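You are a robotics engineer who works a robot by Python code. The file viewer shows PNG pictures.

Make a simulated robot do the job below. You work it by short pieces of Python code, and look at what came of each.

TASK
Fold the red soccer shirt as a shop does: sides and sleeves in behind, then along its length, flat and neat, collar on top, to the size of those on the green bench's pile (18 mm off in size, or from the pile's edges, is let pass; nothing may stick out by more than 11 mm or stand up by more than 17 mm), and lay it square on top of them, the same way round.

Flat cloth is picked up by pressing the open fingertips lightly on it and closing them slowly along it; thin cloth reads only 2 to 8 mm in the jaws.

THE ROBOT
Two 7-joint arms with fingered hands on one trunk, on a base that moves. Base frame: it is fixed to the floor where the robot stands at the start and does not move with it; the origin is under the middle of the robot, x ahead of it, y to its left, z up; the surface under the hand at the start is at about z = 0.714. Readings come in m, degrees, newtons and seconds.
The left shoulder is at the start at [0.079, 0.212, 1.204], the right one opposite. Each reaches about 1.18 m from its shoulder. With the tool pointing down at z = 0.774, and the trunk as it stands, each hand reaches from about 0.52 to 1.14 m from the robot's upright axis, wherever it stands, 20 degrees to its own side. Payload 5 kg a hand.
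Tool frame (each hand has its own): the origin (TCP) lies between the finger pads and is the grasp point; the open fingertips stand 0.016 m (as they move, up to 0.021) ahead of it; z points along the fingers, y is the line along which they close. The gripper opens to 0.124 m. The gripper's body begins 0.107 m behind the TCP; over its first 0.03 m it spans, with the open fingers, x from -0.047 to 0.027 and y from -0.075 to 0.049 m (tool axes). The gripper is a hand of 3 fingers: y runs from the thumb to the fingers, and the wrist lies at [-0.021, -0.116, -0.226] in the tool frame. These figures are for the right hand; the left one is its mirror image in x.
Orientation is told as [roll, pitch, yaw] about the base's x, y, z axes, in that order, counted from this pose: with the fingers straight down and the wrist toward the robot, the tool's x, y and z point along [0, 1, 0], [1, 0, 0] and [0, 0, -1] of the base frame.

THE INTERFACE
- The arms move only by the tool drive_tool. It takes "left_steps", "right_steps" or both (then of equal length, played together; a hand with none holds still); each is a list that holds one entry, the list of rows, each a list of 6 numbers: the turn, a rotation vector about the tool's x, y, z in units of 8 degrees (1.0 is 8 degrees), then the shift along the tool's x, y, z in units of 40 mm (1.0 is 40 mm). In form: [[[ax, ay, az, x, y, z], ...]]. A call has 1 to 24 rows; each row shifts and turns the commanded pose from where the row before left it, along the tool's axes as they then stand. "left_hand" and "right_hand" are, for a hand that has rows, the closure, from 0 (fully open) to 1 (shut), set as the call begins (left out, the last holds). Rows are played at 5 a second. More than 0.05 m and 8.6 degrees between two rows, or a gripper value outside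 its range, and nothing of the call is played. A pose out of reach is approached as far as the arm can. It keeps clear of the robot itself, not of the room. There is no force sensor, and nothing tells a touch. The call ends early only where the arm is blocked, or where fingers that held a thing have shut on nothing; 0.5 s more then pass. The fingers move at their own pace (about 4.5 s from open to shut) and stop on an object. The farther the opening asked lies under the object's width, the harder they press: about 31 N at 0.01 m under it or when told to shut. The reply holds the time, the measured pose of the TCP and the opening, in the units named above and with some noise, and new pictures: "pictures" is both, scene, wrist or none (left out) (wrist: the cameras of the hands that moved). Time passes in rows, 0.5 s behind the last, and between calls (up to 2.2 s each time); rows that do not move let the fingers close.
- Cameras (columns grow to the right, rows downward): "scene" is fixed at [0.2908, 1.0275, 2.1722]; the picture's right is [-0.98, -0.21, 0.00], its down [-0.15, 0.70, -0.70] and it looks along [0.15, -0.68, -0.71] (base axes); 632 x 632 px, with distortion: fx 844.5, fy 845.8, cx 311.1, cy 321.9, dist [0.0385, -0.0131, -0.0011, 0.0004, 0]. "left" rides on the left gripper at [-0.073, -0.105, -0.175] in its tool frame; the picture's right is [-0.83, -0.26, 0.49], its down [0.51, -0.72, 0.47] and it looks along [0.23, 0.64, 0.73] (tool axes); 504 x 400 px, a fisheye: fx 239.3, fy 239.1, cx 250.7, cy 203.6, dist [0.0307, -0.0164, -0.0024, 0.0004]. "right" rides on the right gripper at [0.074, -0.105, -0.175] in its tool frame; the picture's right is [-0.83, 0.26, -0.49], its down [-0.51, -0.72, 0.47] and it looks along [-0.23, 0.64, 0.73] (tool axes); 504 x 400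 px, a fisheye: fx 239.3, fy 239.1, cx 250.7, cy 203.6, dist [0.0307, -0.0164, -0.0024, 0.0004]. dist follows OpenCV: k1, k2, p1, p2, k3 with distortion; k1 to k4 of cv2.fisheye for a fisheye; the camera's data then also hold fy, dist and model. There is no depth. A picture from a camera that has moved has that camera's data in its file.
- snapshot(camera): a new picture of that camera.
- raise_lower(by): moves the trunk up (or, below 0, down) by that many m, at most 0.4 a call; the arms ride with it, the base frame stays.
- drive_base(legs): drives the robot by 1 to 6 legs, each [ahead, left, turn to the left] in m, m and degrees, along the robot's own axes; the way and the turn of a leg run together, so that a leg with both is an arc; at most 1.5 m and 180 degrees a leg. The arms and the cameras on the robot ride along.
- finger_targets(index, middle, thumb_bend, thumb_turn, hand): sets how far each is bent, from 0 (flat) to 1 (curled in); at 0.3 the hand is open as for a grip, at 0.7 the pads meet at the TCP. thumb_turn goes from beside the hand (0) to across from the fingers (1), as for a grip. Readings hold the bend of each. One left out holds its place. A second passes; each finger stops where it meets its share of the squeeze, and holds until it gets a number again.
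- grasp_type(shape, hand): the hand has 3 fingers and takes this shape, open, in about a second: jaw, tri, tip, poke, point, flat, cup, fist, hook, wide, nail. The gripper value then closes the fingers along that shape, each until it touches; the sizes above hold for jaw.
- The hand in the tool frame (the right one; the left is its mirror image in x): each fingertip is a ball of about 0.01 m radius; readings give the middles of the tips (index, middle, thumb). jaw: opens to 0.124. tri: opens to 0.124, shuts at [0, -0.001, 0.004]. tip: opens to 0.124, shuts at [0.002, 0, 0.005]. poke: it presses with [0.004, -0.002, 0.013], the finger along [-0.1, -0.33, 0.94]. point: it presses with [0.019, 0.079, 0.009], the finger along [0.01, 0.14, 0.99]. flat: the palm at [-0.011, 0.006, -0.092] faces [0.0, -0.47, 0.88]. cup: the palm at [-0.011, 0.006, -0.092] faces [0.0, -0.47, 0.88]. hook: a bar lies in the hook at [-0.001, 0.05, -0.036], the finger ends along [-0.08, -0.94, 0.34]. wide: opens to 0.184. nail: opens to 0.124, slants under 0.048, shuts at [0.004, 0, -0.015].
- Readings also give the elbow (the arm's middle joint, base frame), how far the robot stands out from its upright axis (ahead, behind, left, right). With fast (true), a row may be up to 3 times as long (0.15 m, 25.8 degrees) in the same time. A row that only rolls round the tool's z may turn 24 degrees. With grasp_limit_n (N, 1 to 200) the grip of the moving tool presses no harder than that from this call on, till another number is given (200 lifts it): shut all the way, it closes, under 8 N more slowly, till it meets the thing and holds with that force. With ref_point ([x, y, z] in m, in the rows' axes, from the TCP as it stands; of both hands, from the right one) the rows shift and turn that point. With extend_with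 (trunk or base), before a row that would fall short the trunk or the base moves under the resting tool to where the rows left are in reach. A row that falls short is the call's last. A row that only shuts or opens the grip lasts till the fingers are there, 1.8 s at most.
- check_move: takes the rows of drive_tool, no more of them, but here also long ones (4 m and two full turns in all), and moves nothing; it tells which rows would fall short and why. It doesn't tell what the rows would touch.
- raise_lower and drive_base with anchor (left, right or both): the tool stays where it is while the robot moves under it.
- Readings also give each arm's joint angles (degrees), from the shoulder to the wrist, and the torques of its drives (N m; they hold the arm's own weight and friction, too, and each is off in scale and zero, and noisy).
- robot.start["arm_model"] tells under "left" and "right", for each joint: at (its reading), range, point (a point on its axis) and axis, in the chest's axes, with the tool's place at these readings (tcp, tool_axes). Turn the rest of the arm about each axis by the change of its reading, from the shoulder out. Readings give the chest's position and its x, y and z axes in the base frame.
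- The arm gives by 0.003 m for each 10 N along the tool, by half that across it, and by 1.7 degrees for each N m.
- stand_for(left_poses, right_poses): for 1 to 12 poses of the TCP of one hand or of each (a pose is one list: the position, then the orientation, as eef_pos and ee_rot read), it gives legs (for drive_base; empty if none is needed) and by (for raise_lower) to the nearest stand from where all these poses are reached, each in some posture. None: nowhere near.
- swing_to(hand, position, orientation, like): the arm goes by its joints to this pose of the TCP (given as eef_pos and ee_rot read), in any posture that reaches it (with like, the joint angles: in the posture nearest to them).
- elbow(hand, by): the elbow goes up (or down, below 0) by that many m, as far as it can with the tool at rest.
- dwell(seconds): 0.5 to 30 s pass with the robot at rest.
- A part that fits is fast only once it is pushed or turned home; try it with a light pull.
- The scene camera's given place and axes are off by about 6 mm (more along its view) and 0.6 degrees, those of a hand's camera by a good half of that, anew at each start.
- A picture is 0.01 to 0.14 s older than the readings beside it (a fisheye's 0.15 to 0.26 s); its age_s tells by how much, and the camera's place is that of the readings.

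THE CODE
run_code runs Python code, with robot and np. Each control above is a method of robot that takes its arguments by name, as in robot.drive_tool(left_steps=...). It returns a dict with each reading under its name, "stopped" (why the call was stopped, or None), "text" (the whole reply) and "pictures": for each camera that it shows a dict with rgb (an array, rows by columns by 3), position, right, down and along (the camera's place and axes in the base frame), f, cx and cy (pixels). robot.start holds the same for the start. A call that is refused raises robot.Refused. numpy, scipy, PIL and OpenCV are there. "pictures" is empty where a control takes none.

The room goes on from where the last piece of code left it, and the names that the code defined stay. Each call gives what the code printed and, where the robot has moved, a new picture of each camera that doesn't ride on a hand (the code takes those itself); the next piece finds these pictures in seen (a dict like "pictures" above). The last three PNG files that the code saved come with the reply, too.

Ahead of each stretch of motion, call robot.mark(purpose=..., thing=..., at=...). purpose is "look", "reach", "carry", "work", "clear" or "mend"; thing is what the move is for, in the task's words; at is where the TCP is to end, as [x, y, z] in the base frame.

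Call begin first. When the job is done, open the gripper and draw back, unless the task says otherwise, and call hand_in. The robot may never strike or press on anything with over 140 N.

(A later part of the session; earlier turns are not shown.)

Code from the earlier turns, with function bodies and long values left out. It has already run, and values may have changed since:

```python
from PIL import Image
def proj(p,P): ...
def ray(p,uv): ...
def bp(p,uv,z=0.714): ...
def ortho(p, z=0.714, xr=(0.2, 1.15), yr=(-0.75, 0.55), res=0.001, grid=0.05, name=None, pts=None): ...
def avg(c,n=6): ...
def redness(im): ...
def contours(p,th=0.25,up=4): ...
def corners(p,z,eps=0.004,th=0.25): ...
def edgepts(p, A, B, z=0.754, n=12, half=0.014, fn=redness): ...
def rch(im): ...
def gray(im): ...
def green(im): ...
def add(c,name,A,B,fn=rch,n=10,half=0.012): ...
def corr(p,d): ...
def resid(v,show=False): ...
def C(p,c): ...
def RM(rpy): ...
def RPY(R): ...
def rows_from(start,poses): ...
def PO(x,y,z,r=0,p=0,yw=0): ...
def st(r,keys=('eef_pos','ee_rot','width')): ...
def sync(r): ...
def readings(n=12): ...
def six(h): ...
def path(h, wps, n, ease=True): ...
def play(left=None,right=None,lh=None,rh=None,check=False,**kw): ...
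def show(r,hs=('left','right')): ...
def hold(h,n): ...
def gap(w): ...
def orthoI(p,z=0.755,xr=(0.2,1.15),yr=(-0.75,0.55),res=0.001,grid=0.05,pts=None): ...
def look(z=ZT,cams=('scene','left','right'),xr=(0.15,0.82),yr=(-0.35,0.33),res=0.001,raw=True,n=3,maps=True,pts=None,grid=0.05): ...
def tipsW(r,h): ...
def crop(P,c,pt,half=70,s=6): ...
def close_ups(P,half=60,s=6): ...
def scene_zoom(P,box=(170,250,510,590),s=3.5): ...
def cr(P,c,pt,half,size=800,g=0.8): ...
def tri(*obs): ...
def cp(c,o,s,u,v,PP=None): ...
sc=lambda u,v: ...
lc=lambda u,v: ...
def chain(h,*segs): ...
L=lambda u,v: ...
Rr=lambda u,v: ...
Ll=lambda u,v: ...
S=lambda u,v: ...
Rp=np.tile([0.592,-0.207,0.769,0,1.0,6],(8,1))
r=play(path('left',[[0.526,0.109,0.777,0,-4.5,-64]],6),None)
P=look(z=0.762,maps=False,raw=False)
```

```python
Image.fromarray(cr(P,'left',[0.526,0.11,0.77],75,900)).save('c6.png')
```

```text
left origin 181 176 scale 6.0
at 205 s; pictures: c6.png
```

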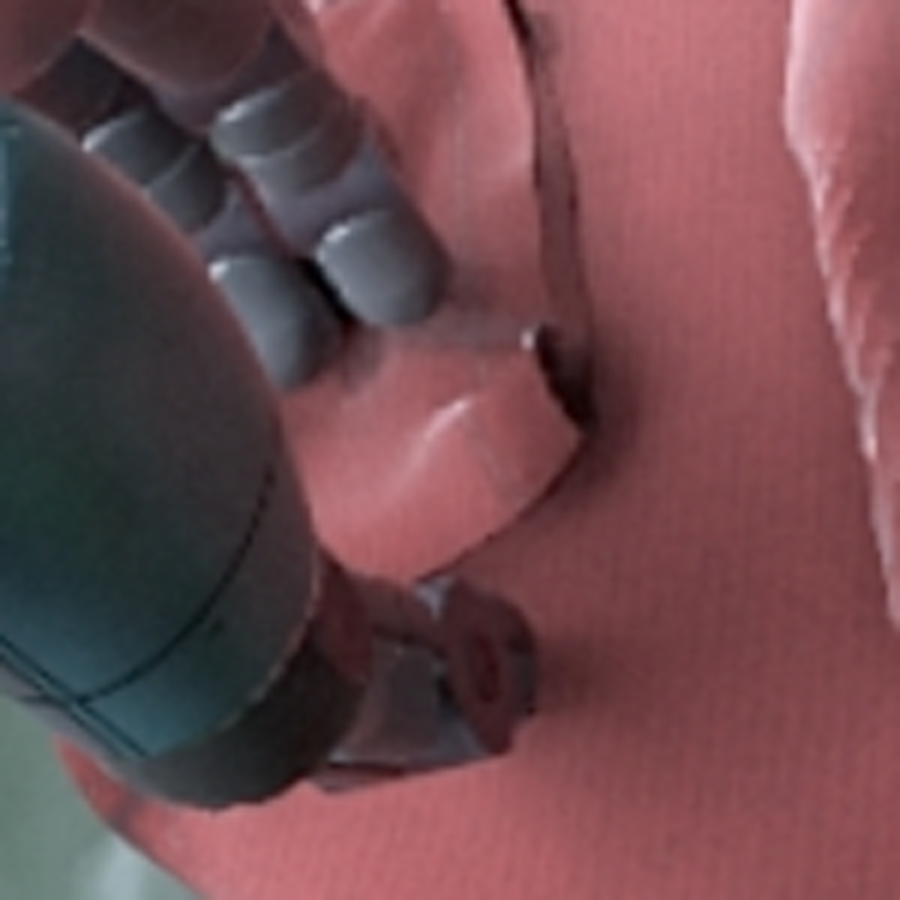

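```python
r=play(np.tile([0.526,0.109,0.7755,0,-3.5,-64],(10,1)),None,lh=1.0); show(r,['left']); print(tipsW(r,'left'))
P=look(z=0.762,maps=False,raw=False)
Image.fromarray(cr(P,'left',[0.526,0.11,0.77],75,900)).save('c7.png')
```

```text
t 208.0 None
left cmd [0.526  0.109  0.7755] [  0.   -3.5 -64. ] | is [0.5259, 0.1094, 0.778] [0.1, -3.7, -64.0] w 0.0
   tips [[-0.0091, 0.0077, 0.0055], [0.0157, 0.0044, 0.0037], [-0.0002, -0.0091, 0.0049]] bend [0.68, 0.71, 0.7, 1.0]
   q [60.0, 34.4, -49.8, 83.0, 73.7, -56.2, -37.2] tau [28.82, 12.71, 16.05, 7.74, 0.34, 0.62, 0.31] elb [0.1059, 0.4591, 1.0139]
[[0.5213 0.0982 0.773 ]
 [0.542  0.1121 0.7746]
 [0.5219 0.1172 0.7725]]
left origin 181 176 scale 6.0
at 208 s; pictures: scene, c7.png
```

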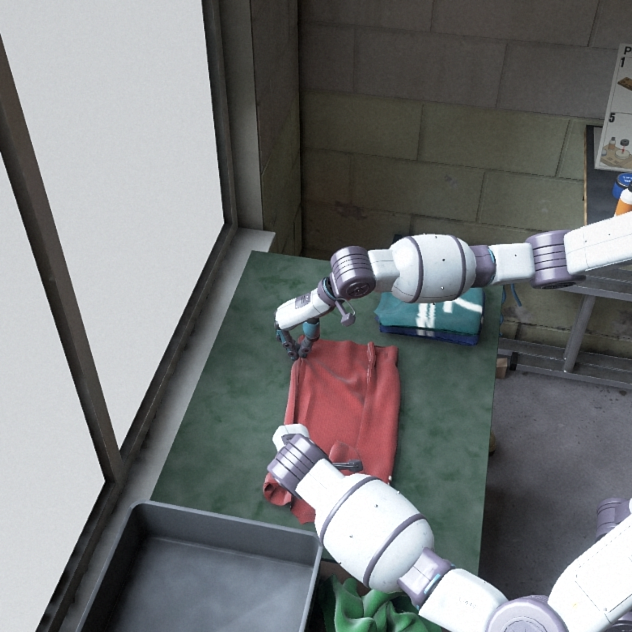

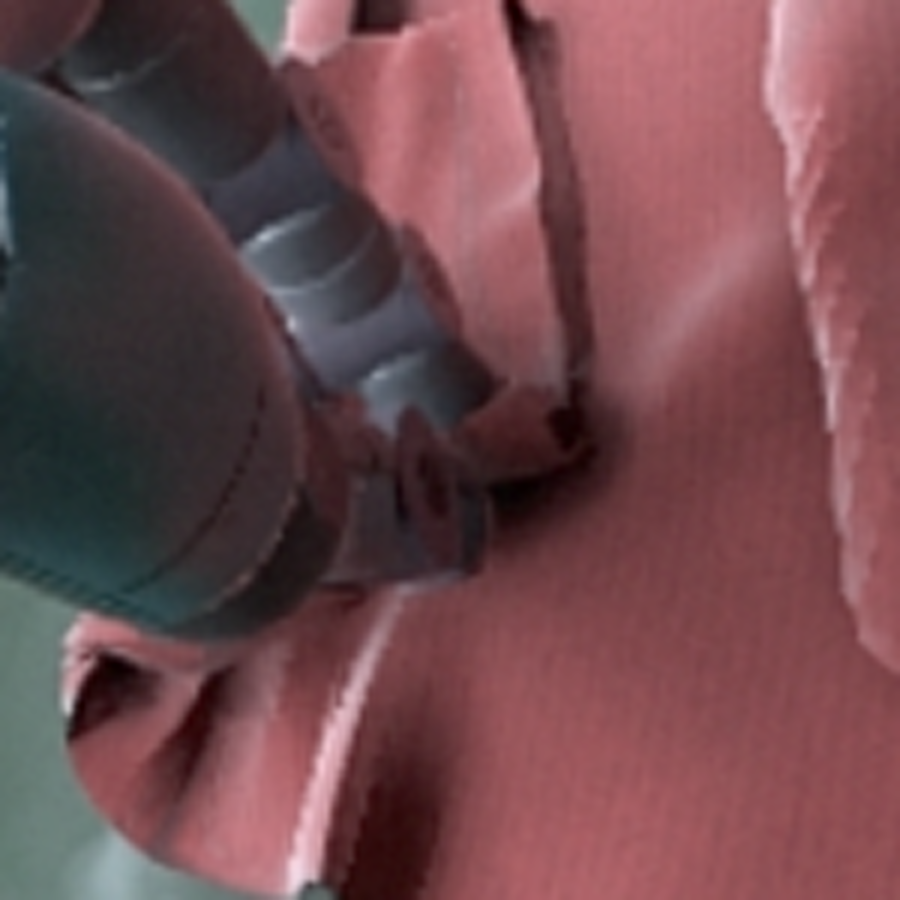

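```python
robot.mark(purpose='work',thing='far side and sleeve of the red shirt (fold in)',at=[0.521,0.112,0.792])
Lp=path('left',[[0.523,0.113,0.792,0,-3.5,-64]],4); Rp=path('right',[[0.592,-0.207,0.782,0,-3,6]],4)
r=play(Lp,Rp); show(r)
P=look(z=0.762,maps=False); scene_zoom(P)
Image.fromarray(cr(P,'left',[0.526,0.11,0.77],75,900)).save('c8.png')
```

```text
t 209.4 None
left cmd [0.523 0.113 0.792] [  0.   -3.5 -64. ] | is [0.5227, 0.1133, 0.7938] [0.0, -3.7, -64.0] w 0.0
   tips [[-0.0091, 0.0077, 0.0055], [0.0157, 0.0044, 0.0037], [-0.0002, -0.0091, 0.0049]] bend [0.68, 0.71, 0.7, 1.0]
   q [60.2, 35.5, -49.3, 85.0, 73.8, -57.2, -35.9] tau [29.02, 13.07, 16.99, 7.28, 0.48, 0.83, 0.42] elb [0.104, 0.4671, 1.019]
right cmd [ 0.592 -0.207  0.782] [ 0. -3.  6.] | is [0.594, -0.2068, 0.7826] [-0.2, -3.0, 5.9] w 0.0
   tips [[0.0099, 0.0056, 0.0068], [-0.0132, -0.001, 0.0032], [0.0011, -0.0094, 0.0032]] bend [0.69, 0.72, 0.7, 1.0]
   q [50.3, 28.1, -32.7, 86.8, 23.3, -62.4, 23.6] tau [34.21, 10.35, 12.13, 13.02, -0.44, 1.26, 0.05] elb [0.067, -0.42, 0.9562]
left origin 187 177 scale 6.0
at 210 s; pictures: scene, hands.png, zoom.png, c8.png
```

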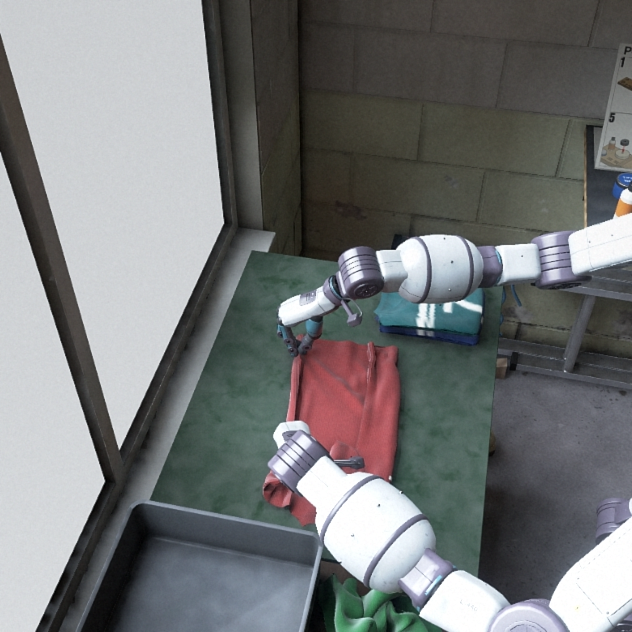

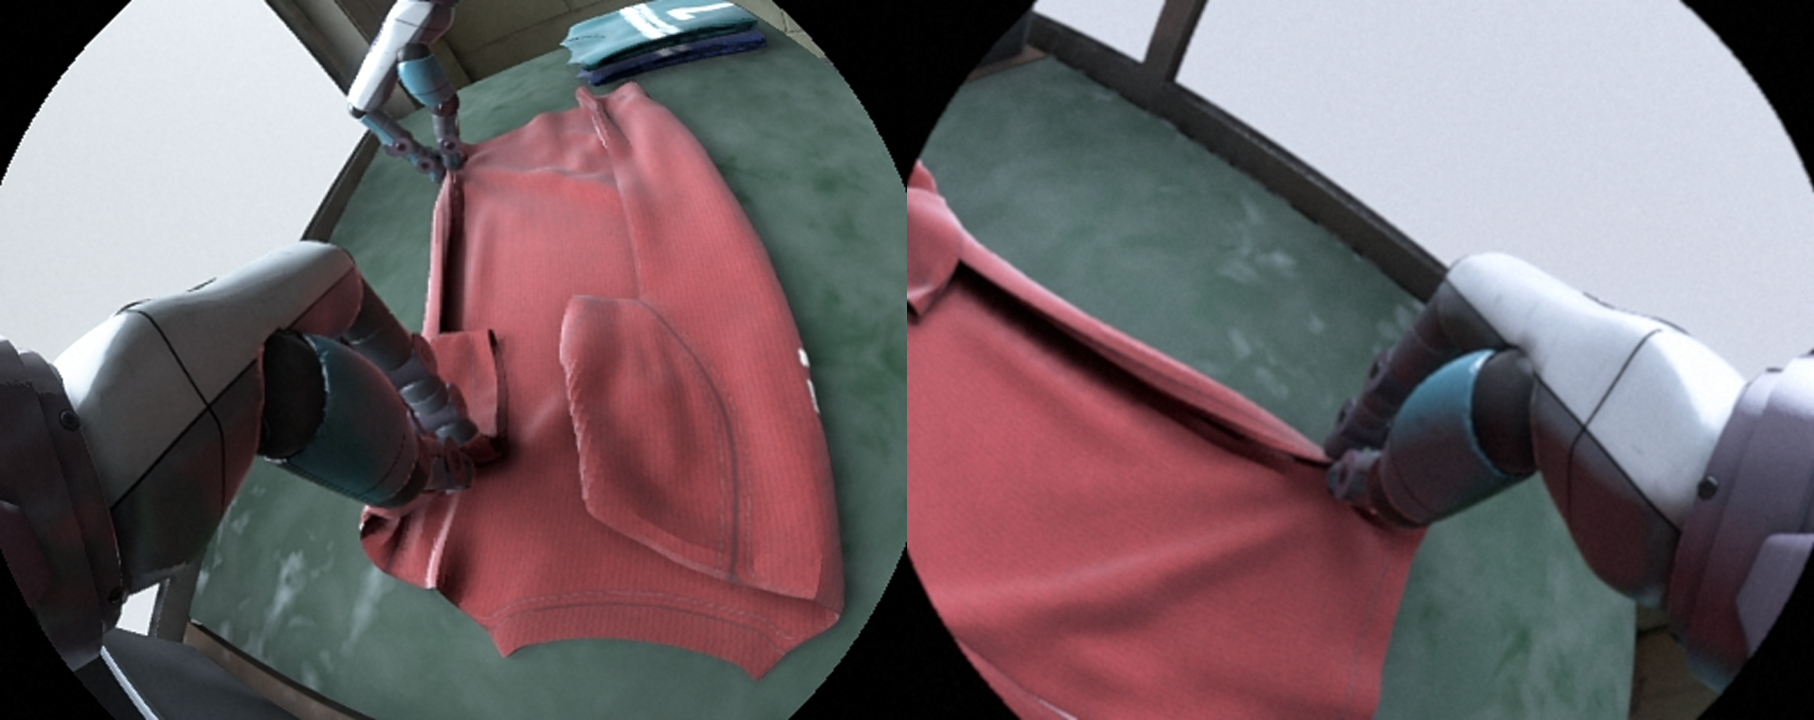

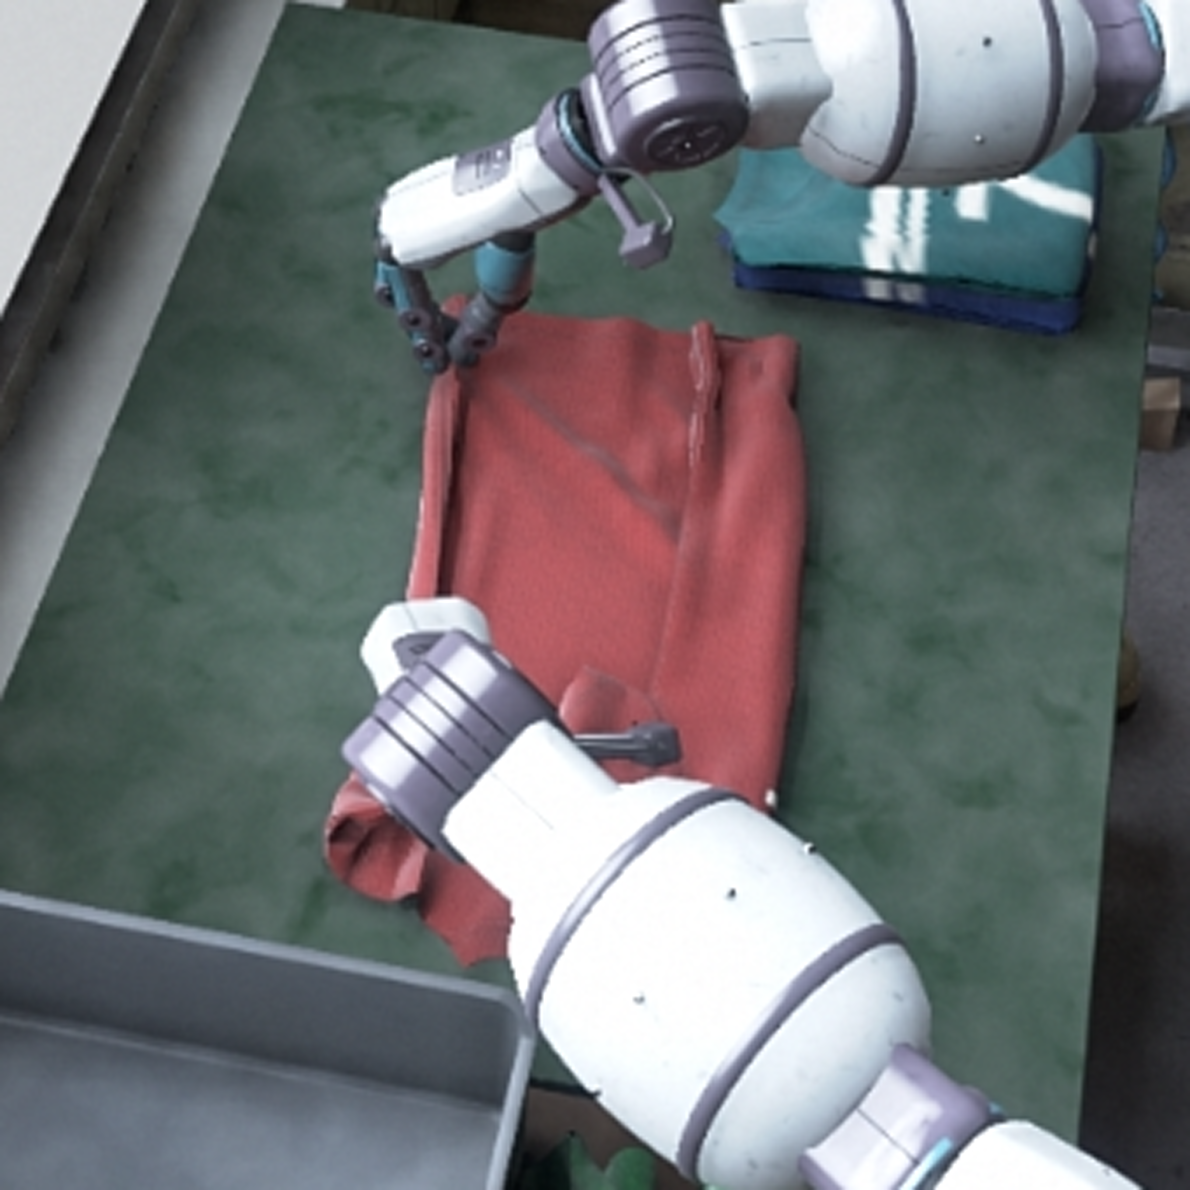

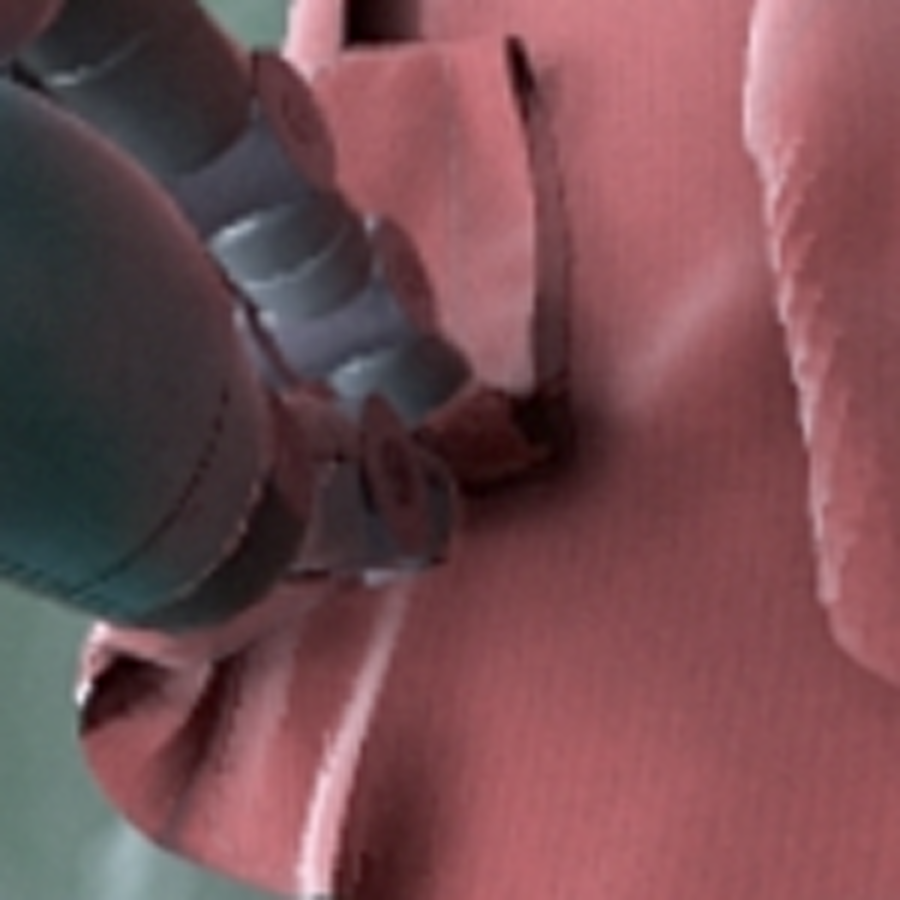

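```python
Lp=path('left',[[0.495,0.115,0.803,0,-3.5,-66]],5); Rp=path('right',[[0.578,-0.206,0.794,0,-14,6]],5)
r=play(Lp,Rp); show(r)
P=look(z=0.762,maps=False); scene_zoom(P)
Image.fromarray(cr(P,'left',[0.51,0.11,0.77],90,900)).save('c9.png')
```

```text
t 211.0 None
left cmd [0.495 0.115 0.803] [  0.   -3.5 -66. ] | is [0.4949, 0.1157, 0.8048] [0.2, -3.8, -65.9] w 0.0
   tips [[-0.0091, 0.0077, 0.0055], [0.0157, 0.0044, 0.0037], [-0.0002, -0.0091, 0.0049]] bend [0.68, 0.71, 0.7, 1.0]
   q [58.7, 38.1, -49.0, 90.2, 74.1, -58.0, -35.0] tau [27.95, 12.79, 17.98, 7.25, 0.43, 0.95, 0.34] elb [0.0891, 0.4848, 1.021]
right cmd [ 0.578 -0.206  0.794] [  0. -14.   6.] | is [0.5801, -0.2058, 0.7948] [-0.2, -14.0, 5.9] w 0.0
   tips [[0.0099, 0.0056, 0.0068], [-0.0132, -0.001, 0.0032], [0.0011, -0.0094, 0.0032]] bend [0.7, 0.72, 0.7, 1.0]
   q [43.3, 29.8, -30.1, 94.4, 15.1, -53.6, 28.1] tau [30.54, 12.12, 12.37, 13.33, -0.73, 1.48, 0.15] elb [0.0191, -0.4338, 0.9351]
left origin 167 165 scale 5.0
at 211 s; pictures: scene, hands.png, zoom.png, c9.png
```

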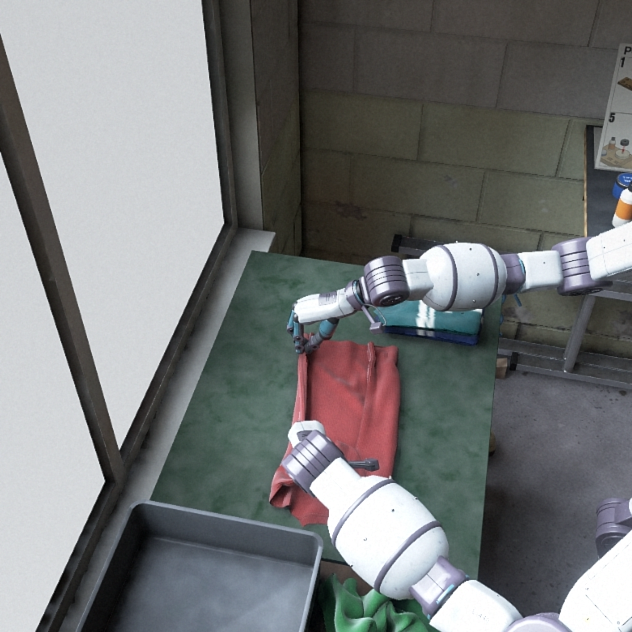

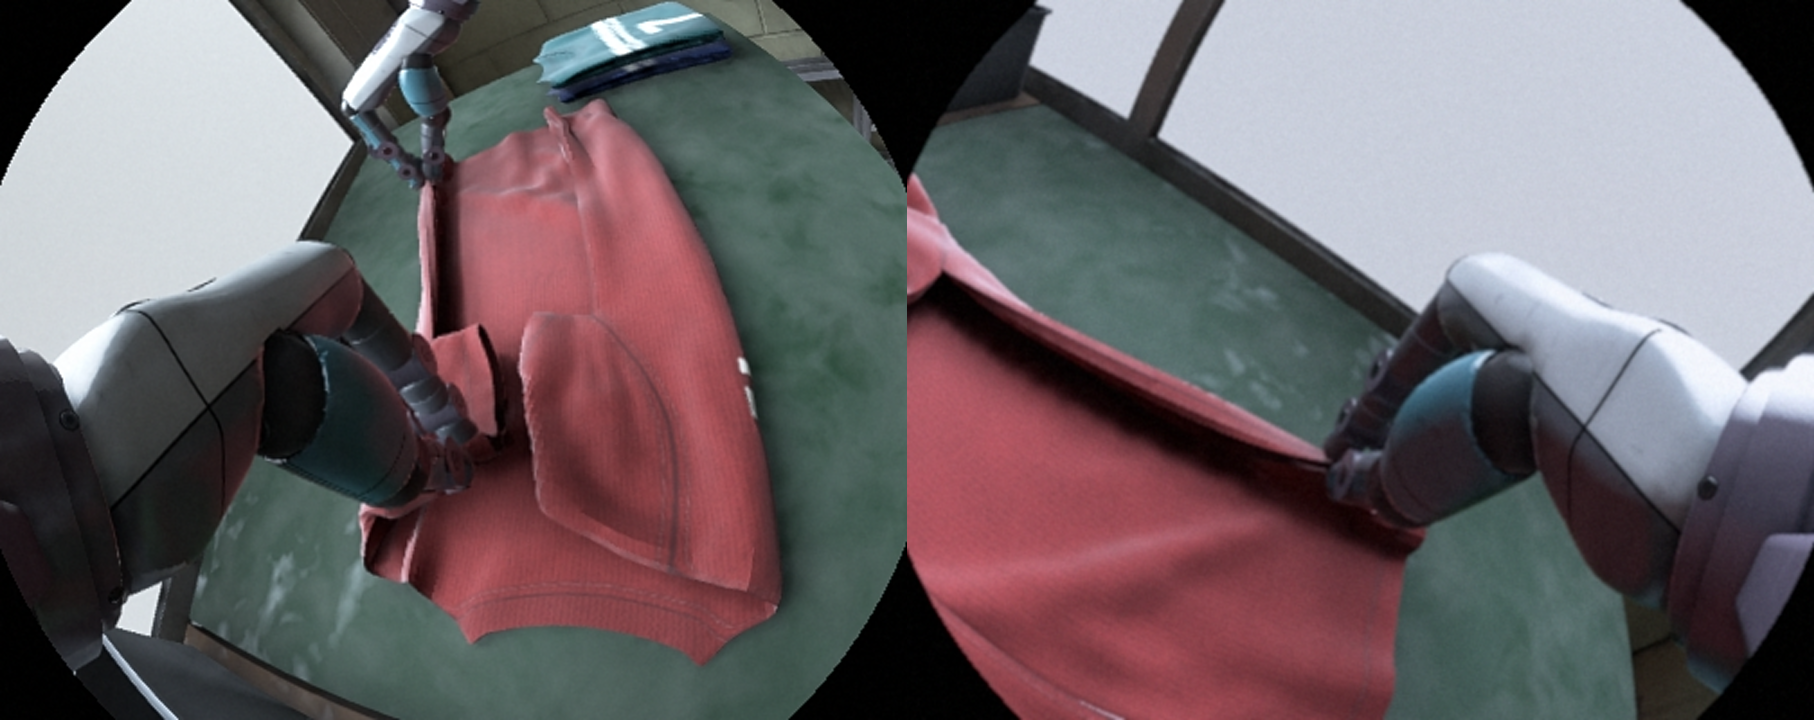

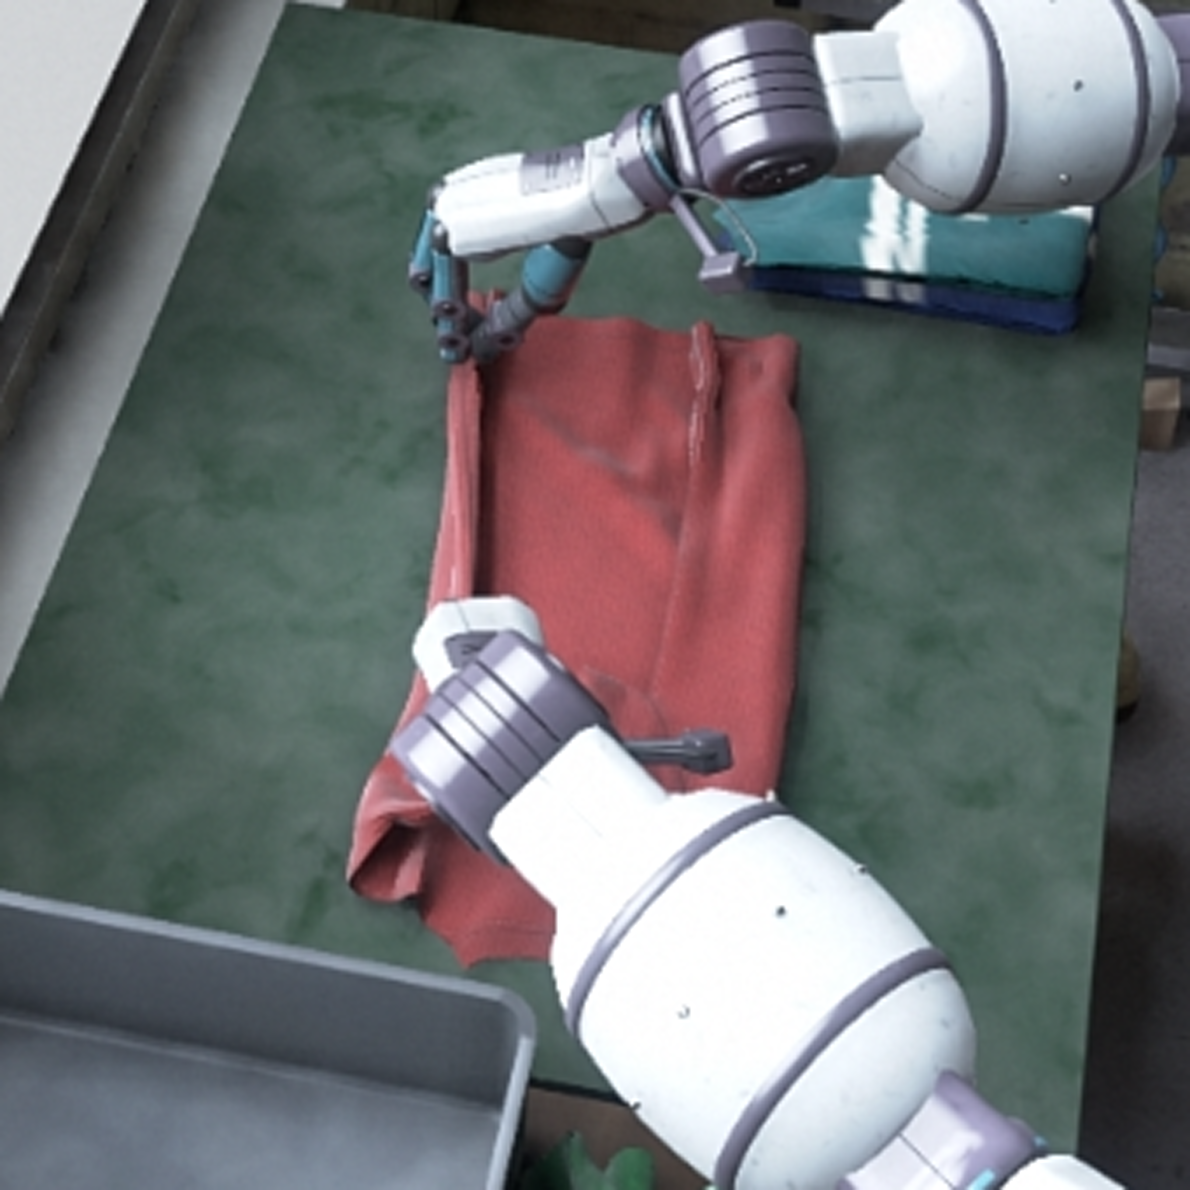

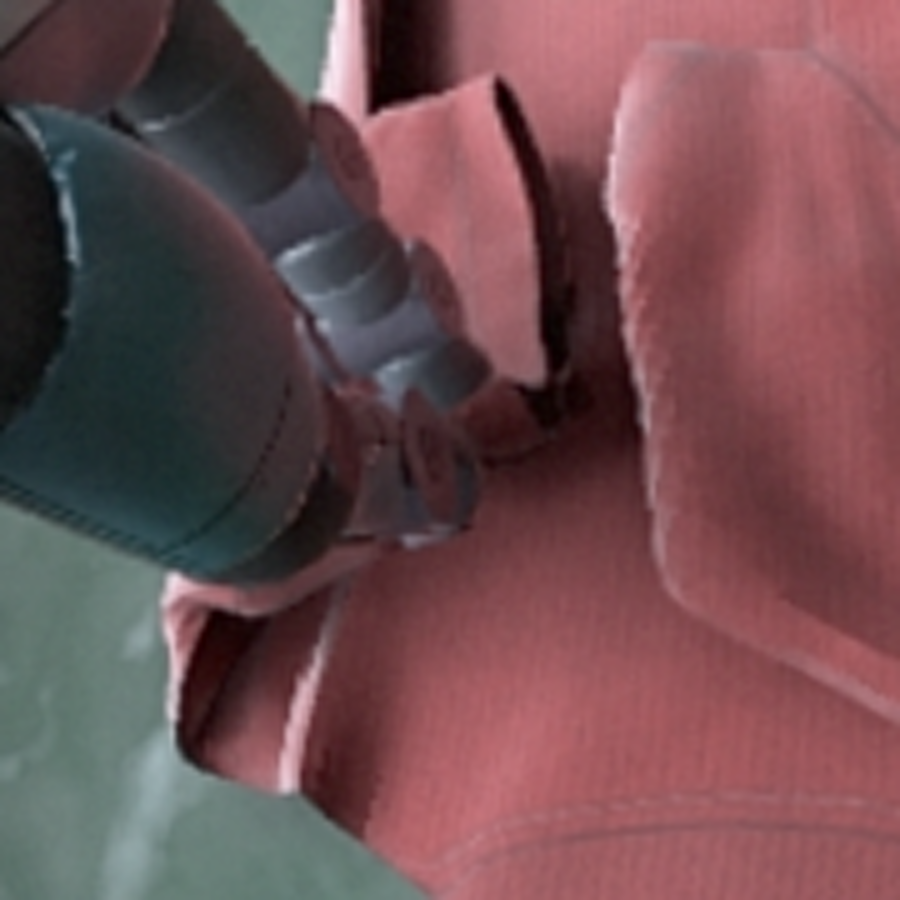

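```python
Lp=path('left',[[0.465,0.116,0.815,0,-3.5,-68],[0.43,0.116,0.812,0,-3.5,-70]],8); Rp=path('right',[[0.562,-0.206,0.80,0,-22,6],[0.545,-0.206,0.80,0,-28,6]],8)
r=play(Lp,Rp); show(r)
P=look(z=0.762,maps=False); scene_zoom(P)
Image.fromarray(np.hstack([orthoI(P[c],0.762,(0.28,0.68),(-0.32,0.28),0.0007) for c in ('scene','left')])).save('m4.png')
```

```text
t 213.3 None
left cmd [0.43  0.116 0.812] [  0.   -3.5 -70. ] | is [0.4304, 0.1162, 0.8139] [-0.1, -3.6, -69.9] w 0.0
   tips [[-0.0091, 0.0077, 0.0055], [0.0149, 0.0039, 0.0045], [-0.0002, -0.0091, 0.0049]] bend [0.68, 0.71, 0.7, 1.0]
   q [55.5, 43.2, -49.5, 99.9, 74.9, -58.2, -33.5] tau [24.24, 16.89, 16.13, 8.27, 0.41, 1.07, 0.46] elb [0.0569, 0.5191, 1.0271]
right cmd [ 0.545 -0.206  0.8  ] [ -0. -28.   6.] | is [0.5471, -0.2055, 0.8005] [0.3, -27.9, 6.0] w 0.0
   tips [[0.0085, 0.0052, 0.0055], [-0.0132, -0.001, 0.0032], [0.0008, -0.0107, 0.0043]] bend [0.7, 0.72, 0.7, 1.0]
   q [32.0, 29.8, -25.0, 101.6, 1.6, -40.0, 34.2] tau [25.19, 13.17, 12.09, 13.76, -0.65, 1.42, 0.06] elb [-0.057, -0.4362, 0.9051]
at 213 s; pictures: scene, hands.png, zoom.png, m4.png
```

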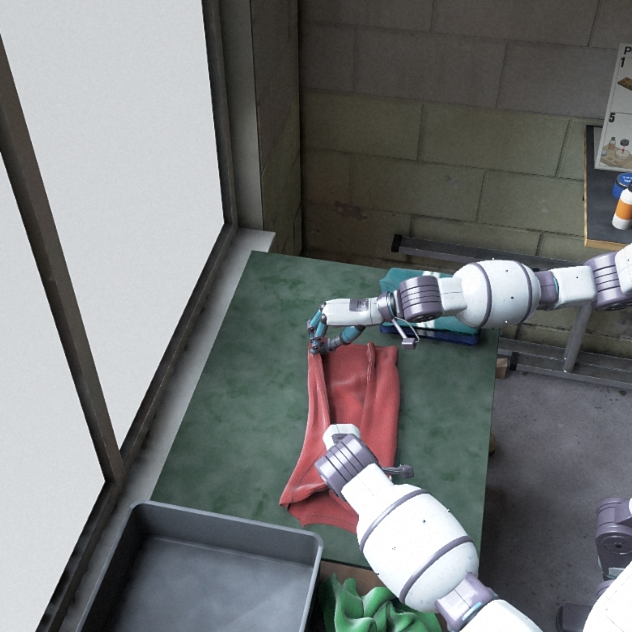

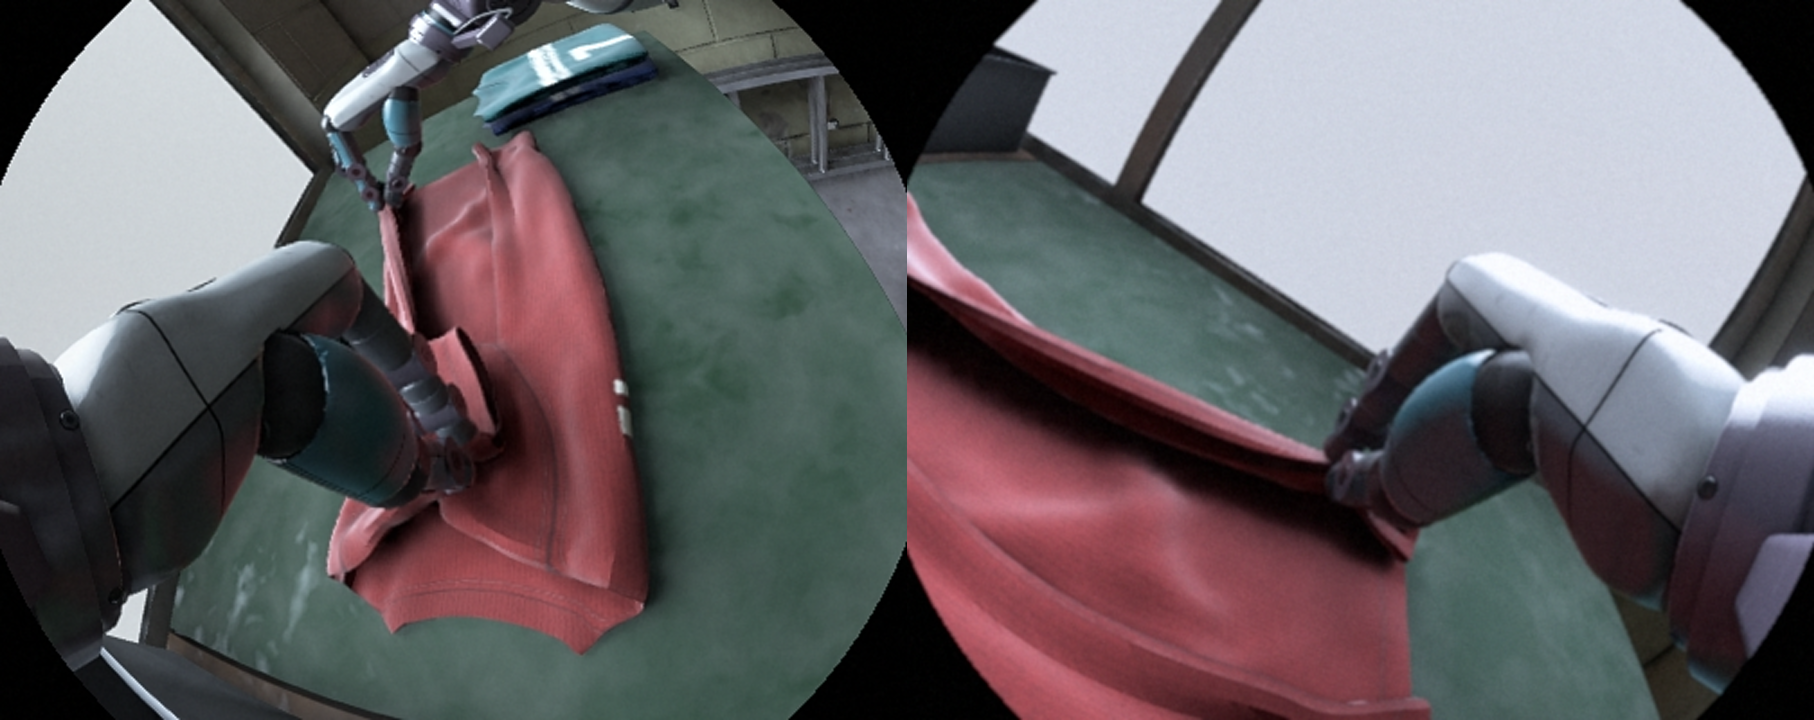

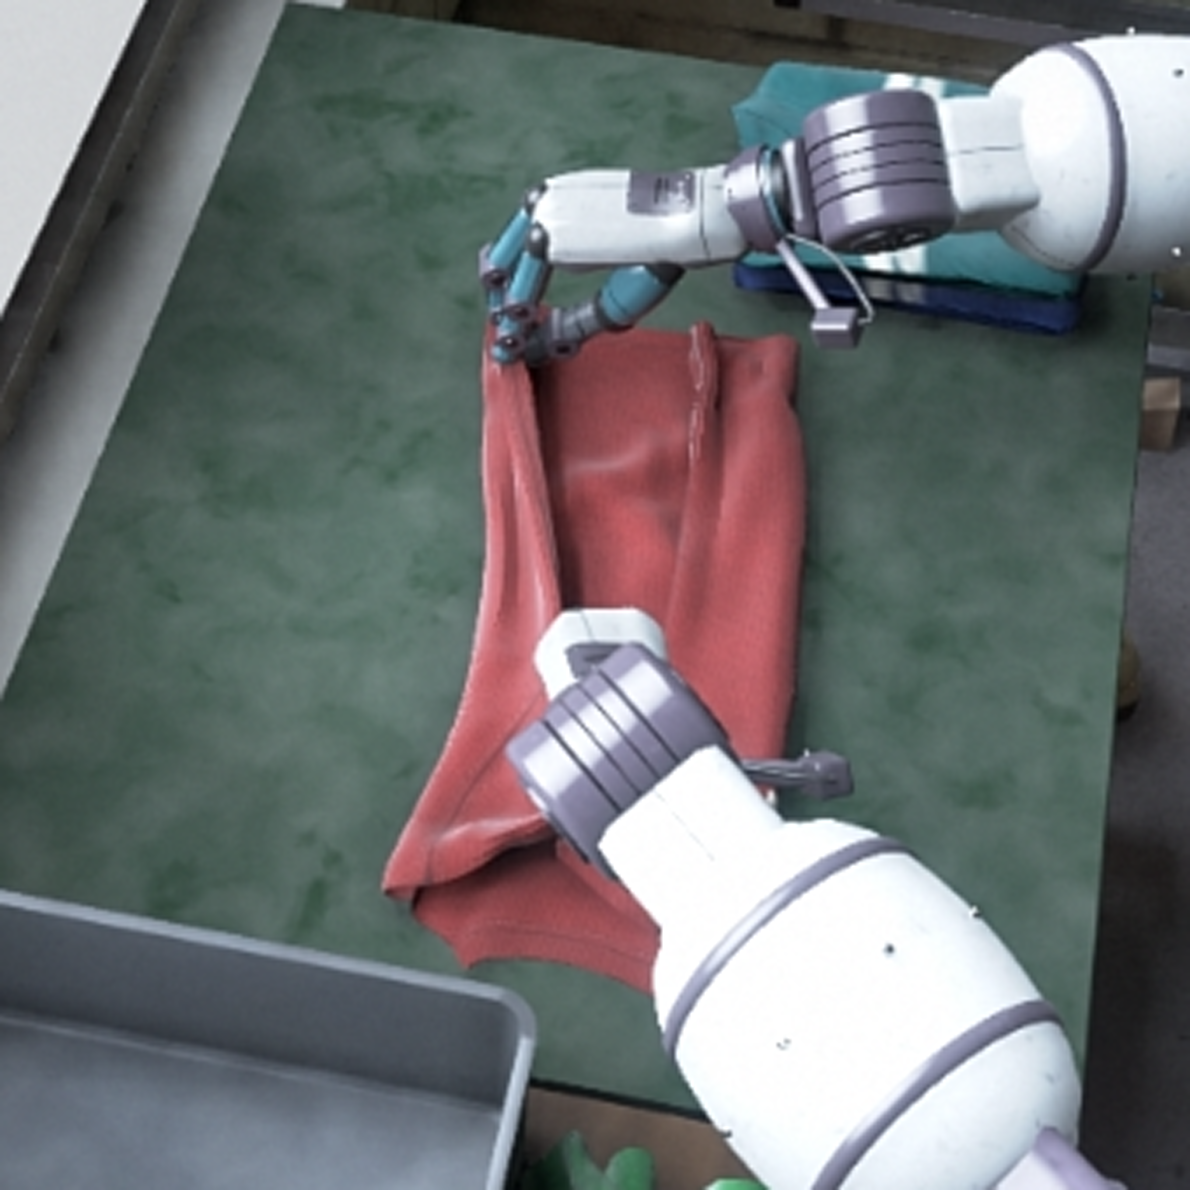

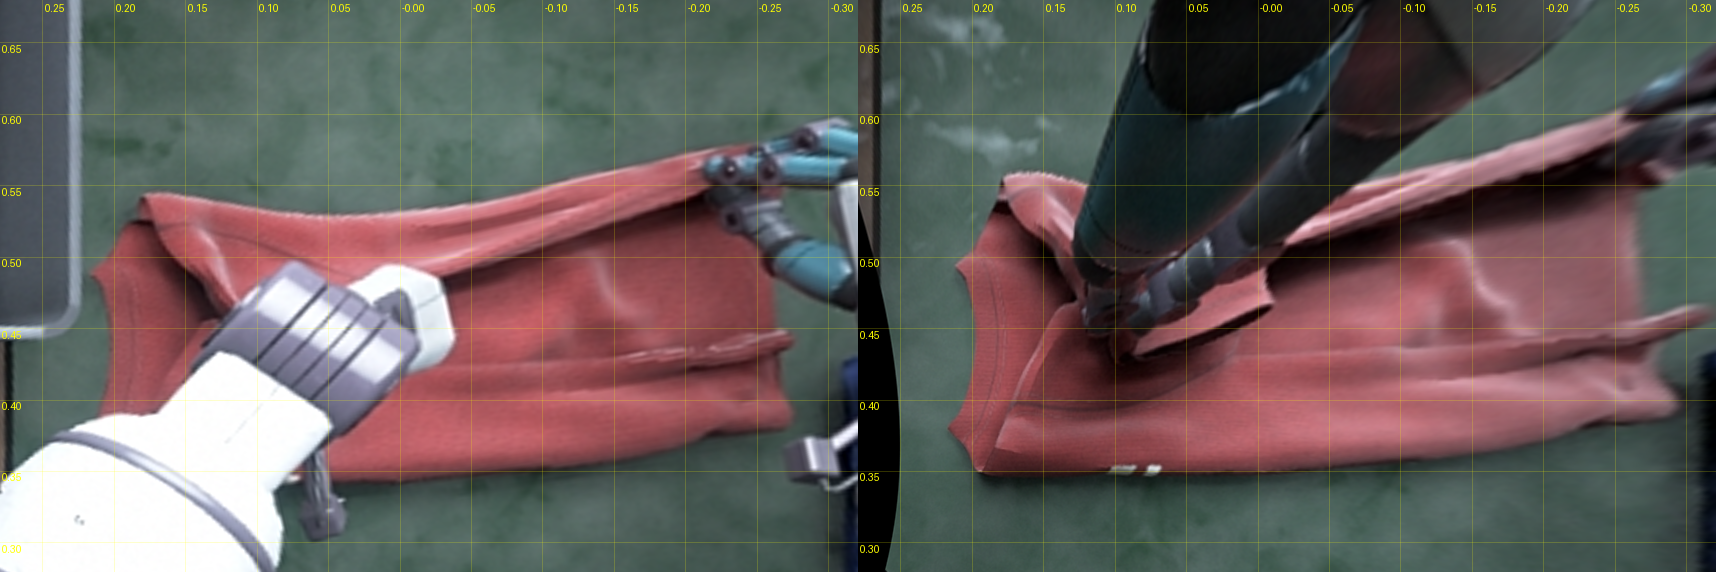

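```python
Lp=path('left',[[0.427,0.106,0.803,0,-3.5,-70],[0.425,0.099,0.794,0,-3.5,-70]],6); Rp=path('right',[[0.518,-0.206,0.798,0,-33,6]],6)
play(Lp,Rp,check=True)
r=play(Lp,Rp); show(r)
P=look(z=0.762,maps=False); scene_zoom(P)
Image.fromarray(np.hstack([orthoI(P[c],0.767,(0.28,0.68),(-0.32,0.28),0.0007) for c in ('scene','left')])).save('m5.png')
```

```text
left_steps max step 0.005 0.0
right_steps max step 0.006 1.0
['every row is in reach']
t 215.1 None
left cmd [0.425 0.099 0.794] [  0.   -3.5 -70. ] | is [0.4256, 0.0998, 0.7958] [-0.1, -3.5, -69.8] w 0.0
   tips [[-0.0091, 0.0077, 0.0055], [0.0151, 0.0047, 0.0049], [-0.0002, -0.0091, 0.0049]] bend [0.68, 0.71, 0.7, 1.0]
   q [54.6, 41.6, -50.5, 99.4, 72.7, -57.1, -32.7] tau [24.1, 14.19, 16.28, 7.67, 0.49, 1.23, 0.33] elb [0.058, 0.5082, 1.0161]
right cmd [ 0.518 -0.206  0.798] [ -0. -33.   6.] | is [0.5194, -0.2057, 0.7975] [0.2, -33.1, 5.9] w 0.0
   tips [[0.0086, 0.0052, 0.0046], [-0.0132, -0.001, 0.0032], [0.0008, -0.0107, 0.0043]] bend [0.7, 0.72, 0.7, 1.0]
   q [25.5, 28.2, -21.4, 104.8, -5.2, -34.3, 36.1] tau [22.28, 11.9, 10.67, 15.32, -0.62, 1.67, 0.15] elb [-0.1021, -0.427, 0.8889]
at 215 s; pictures: scene, hands.png, zoom.png, m5.png
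```

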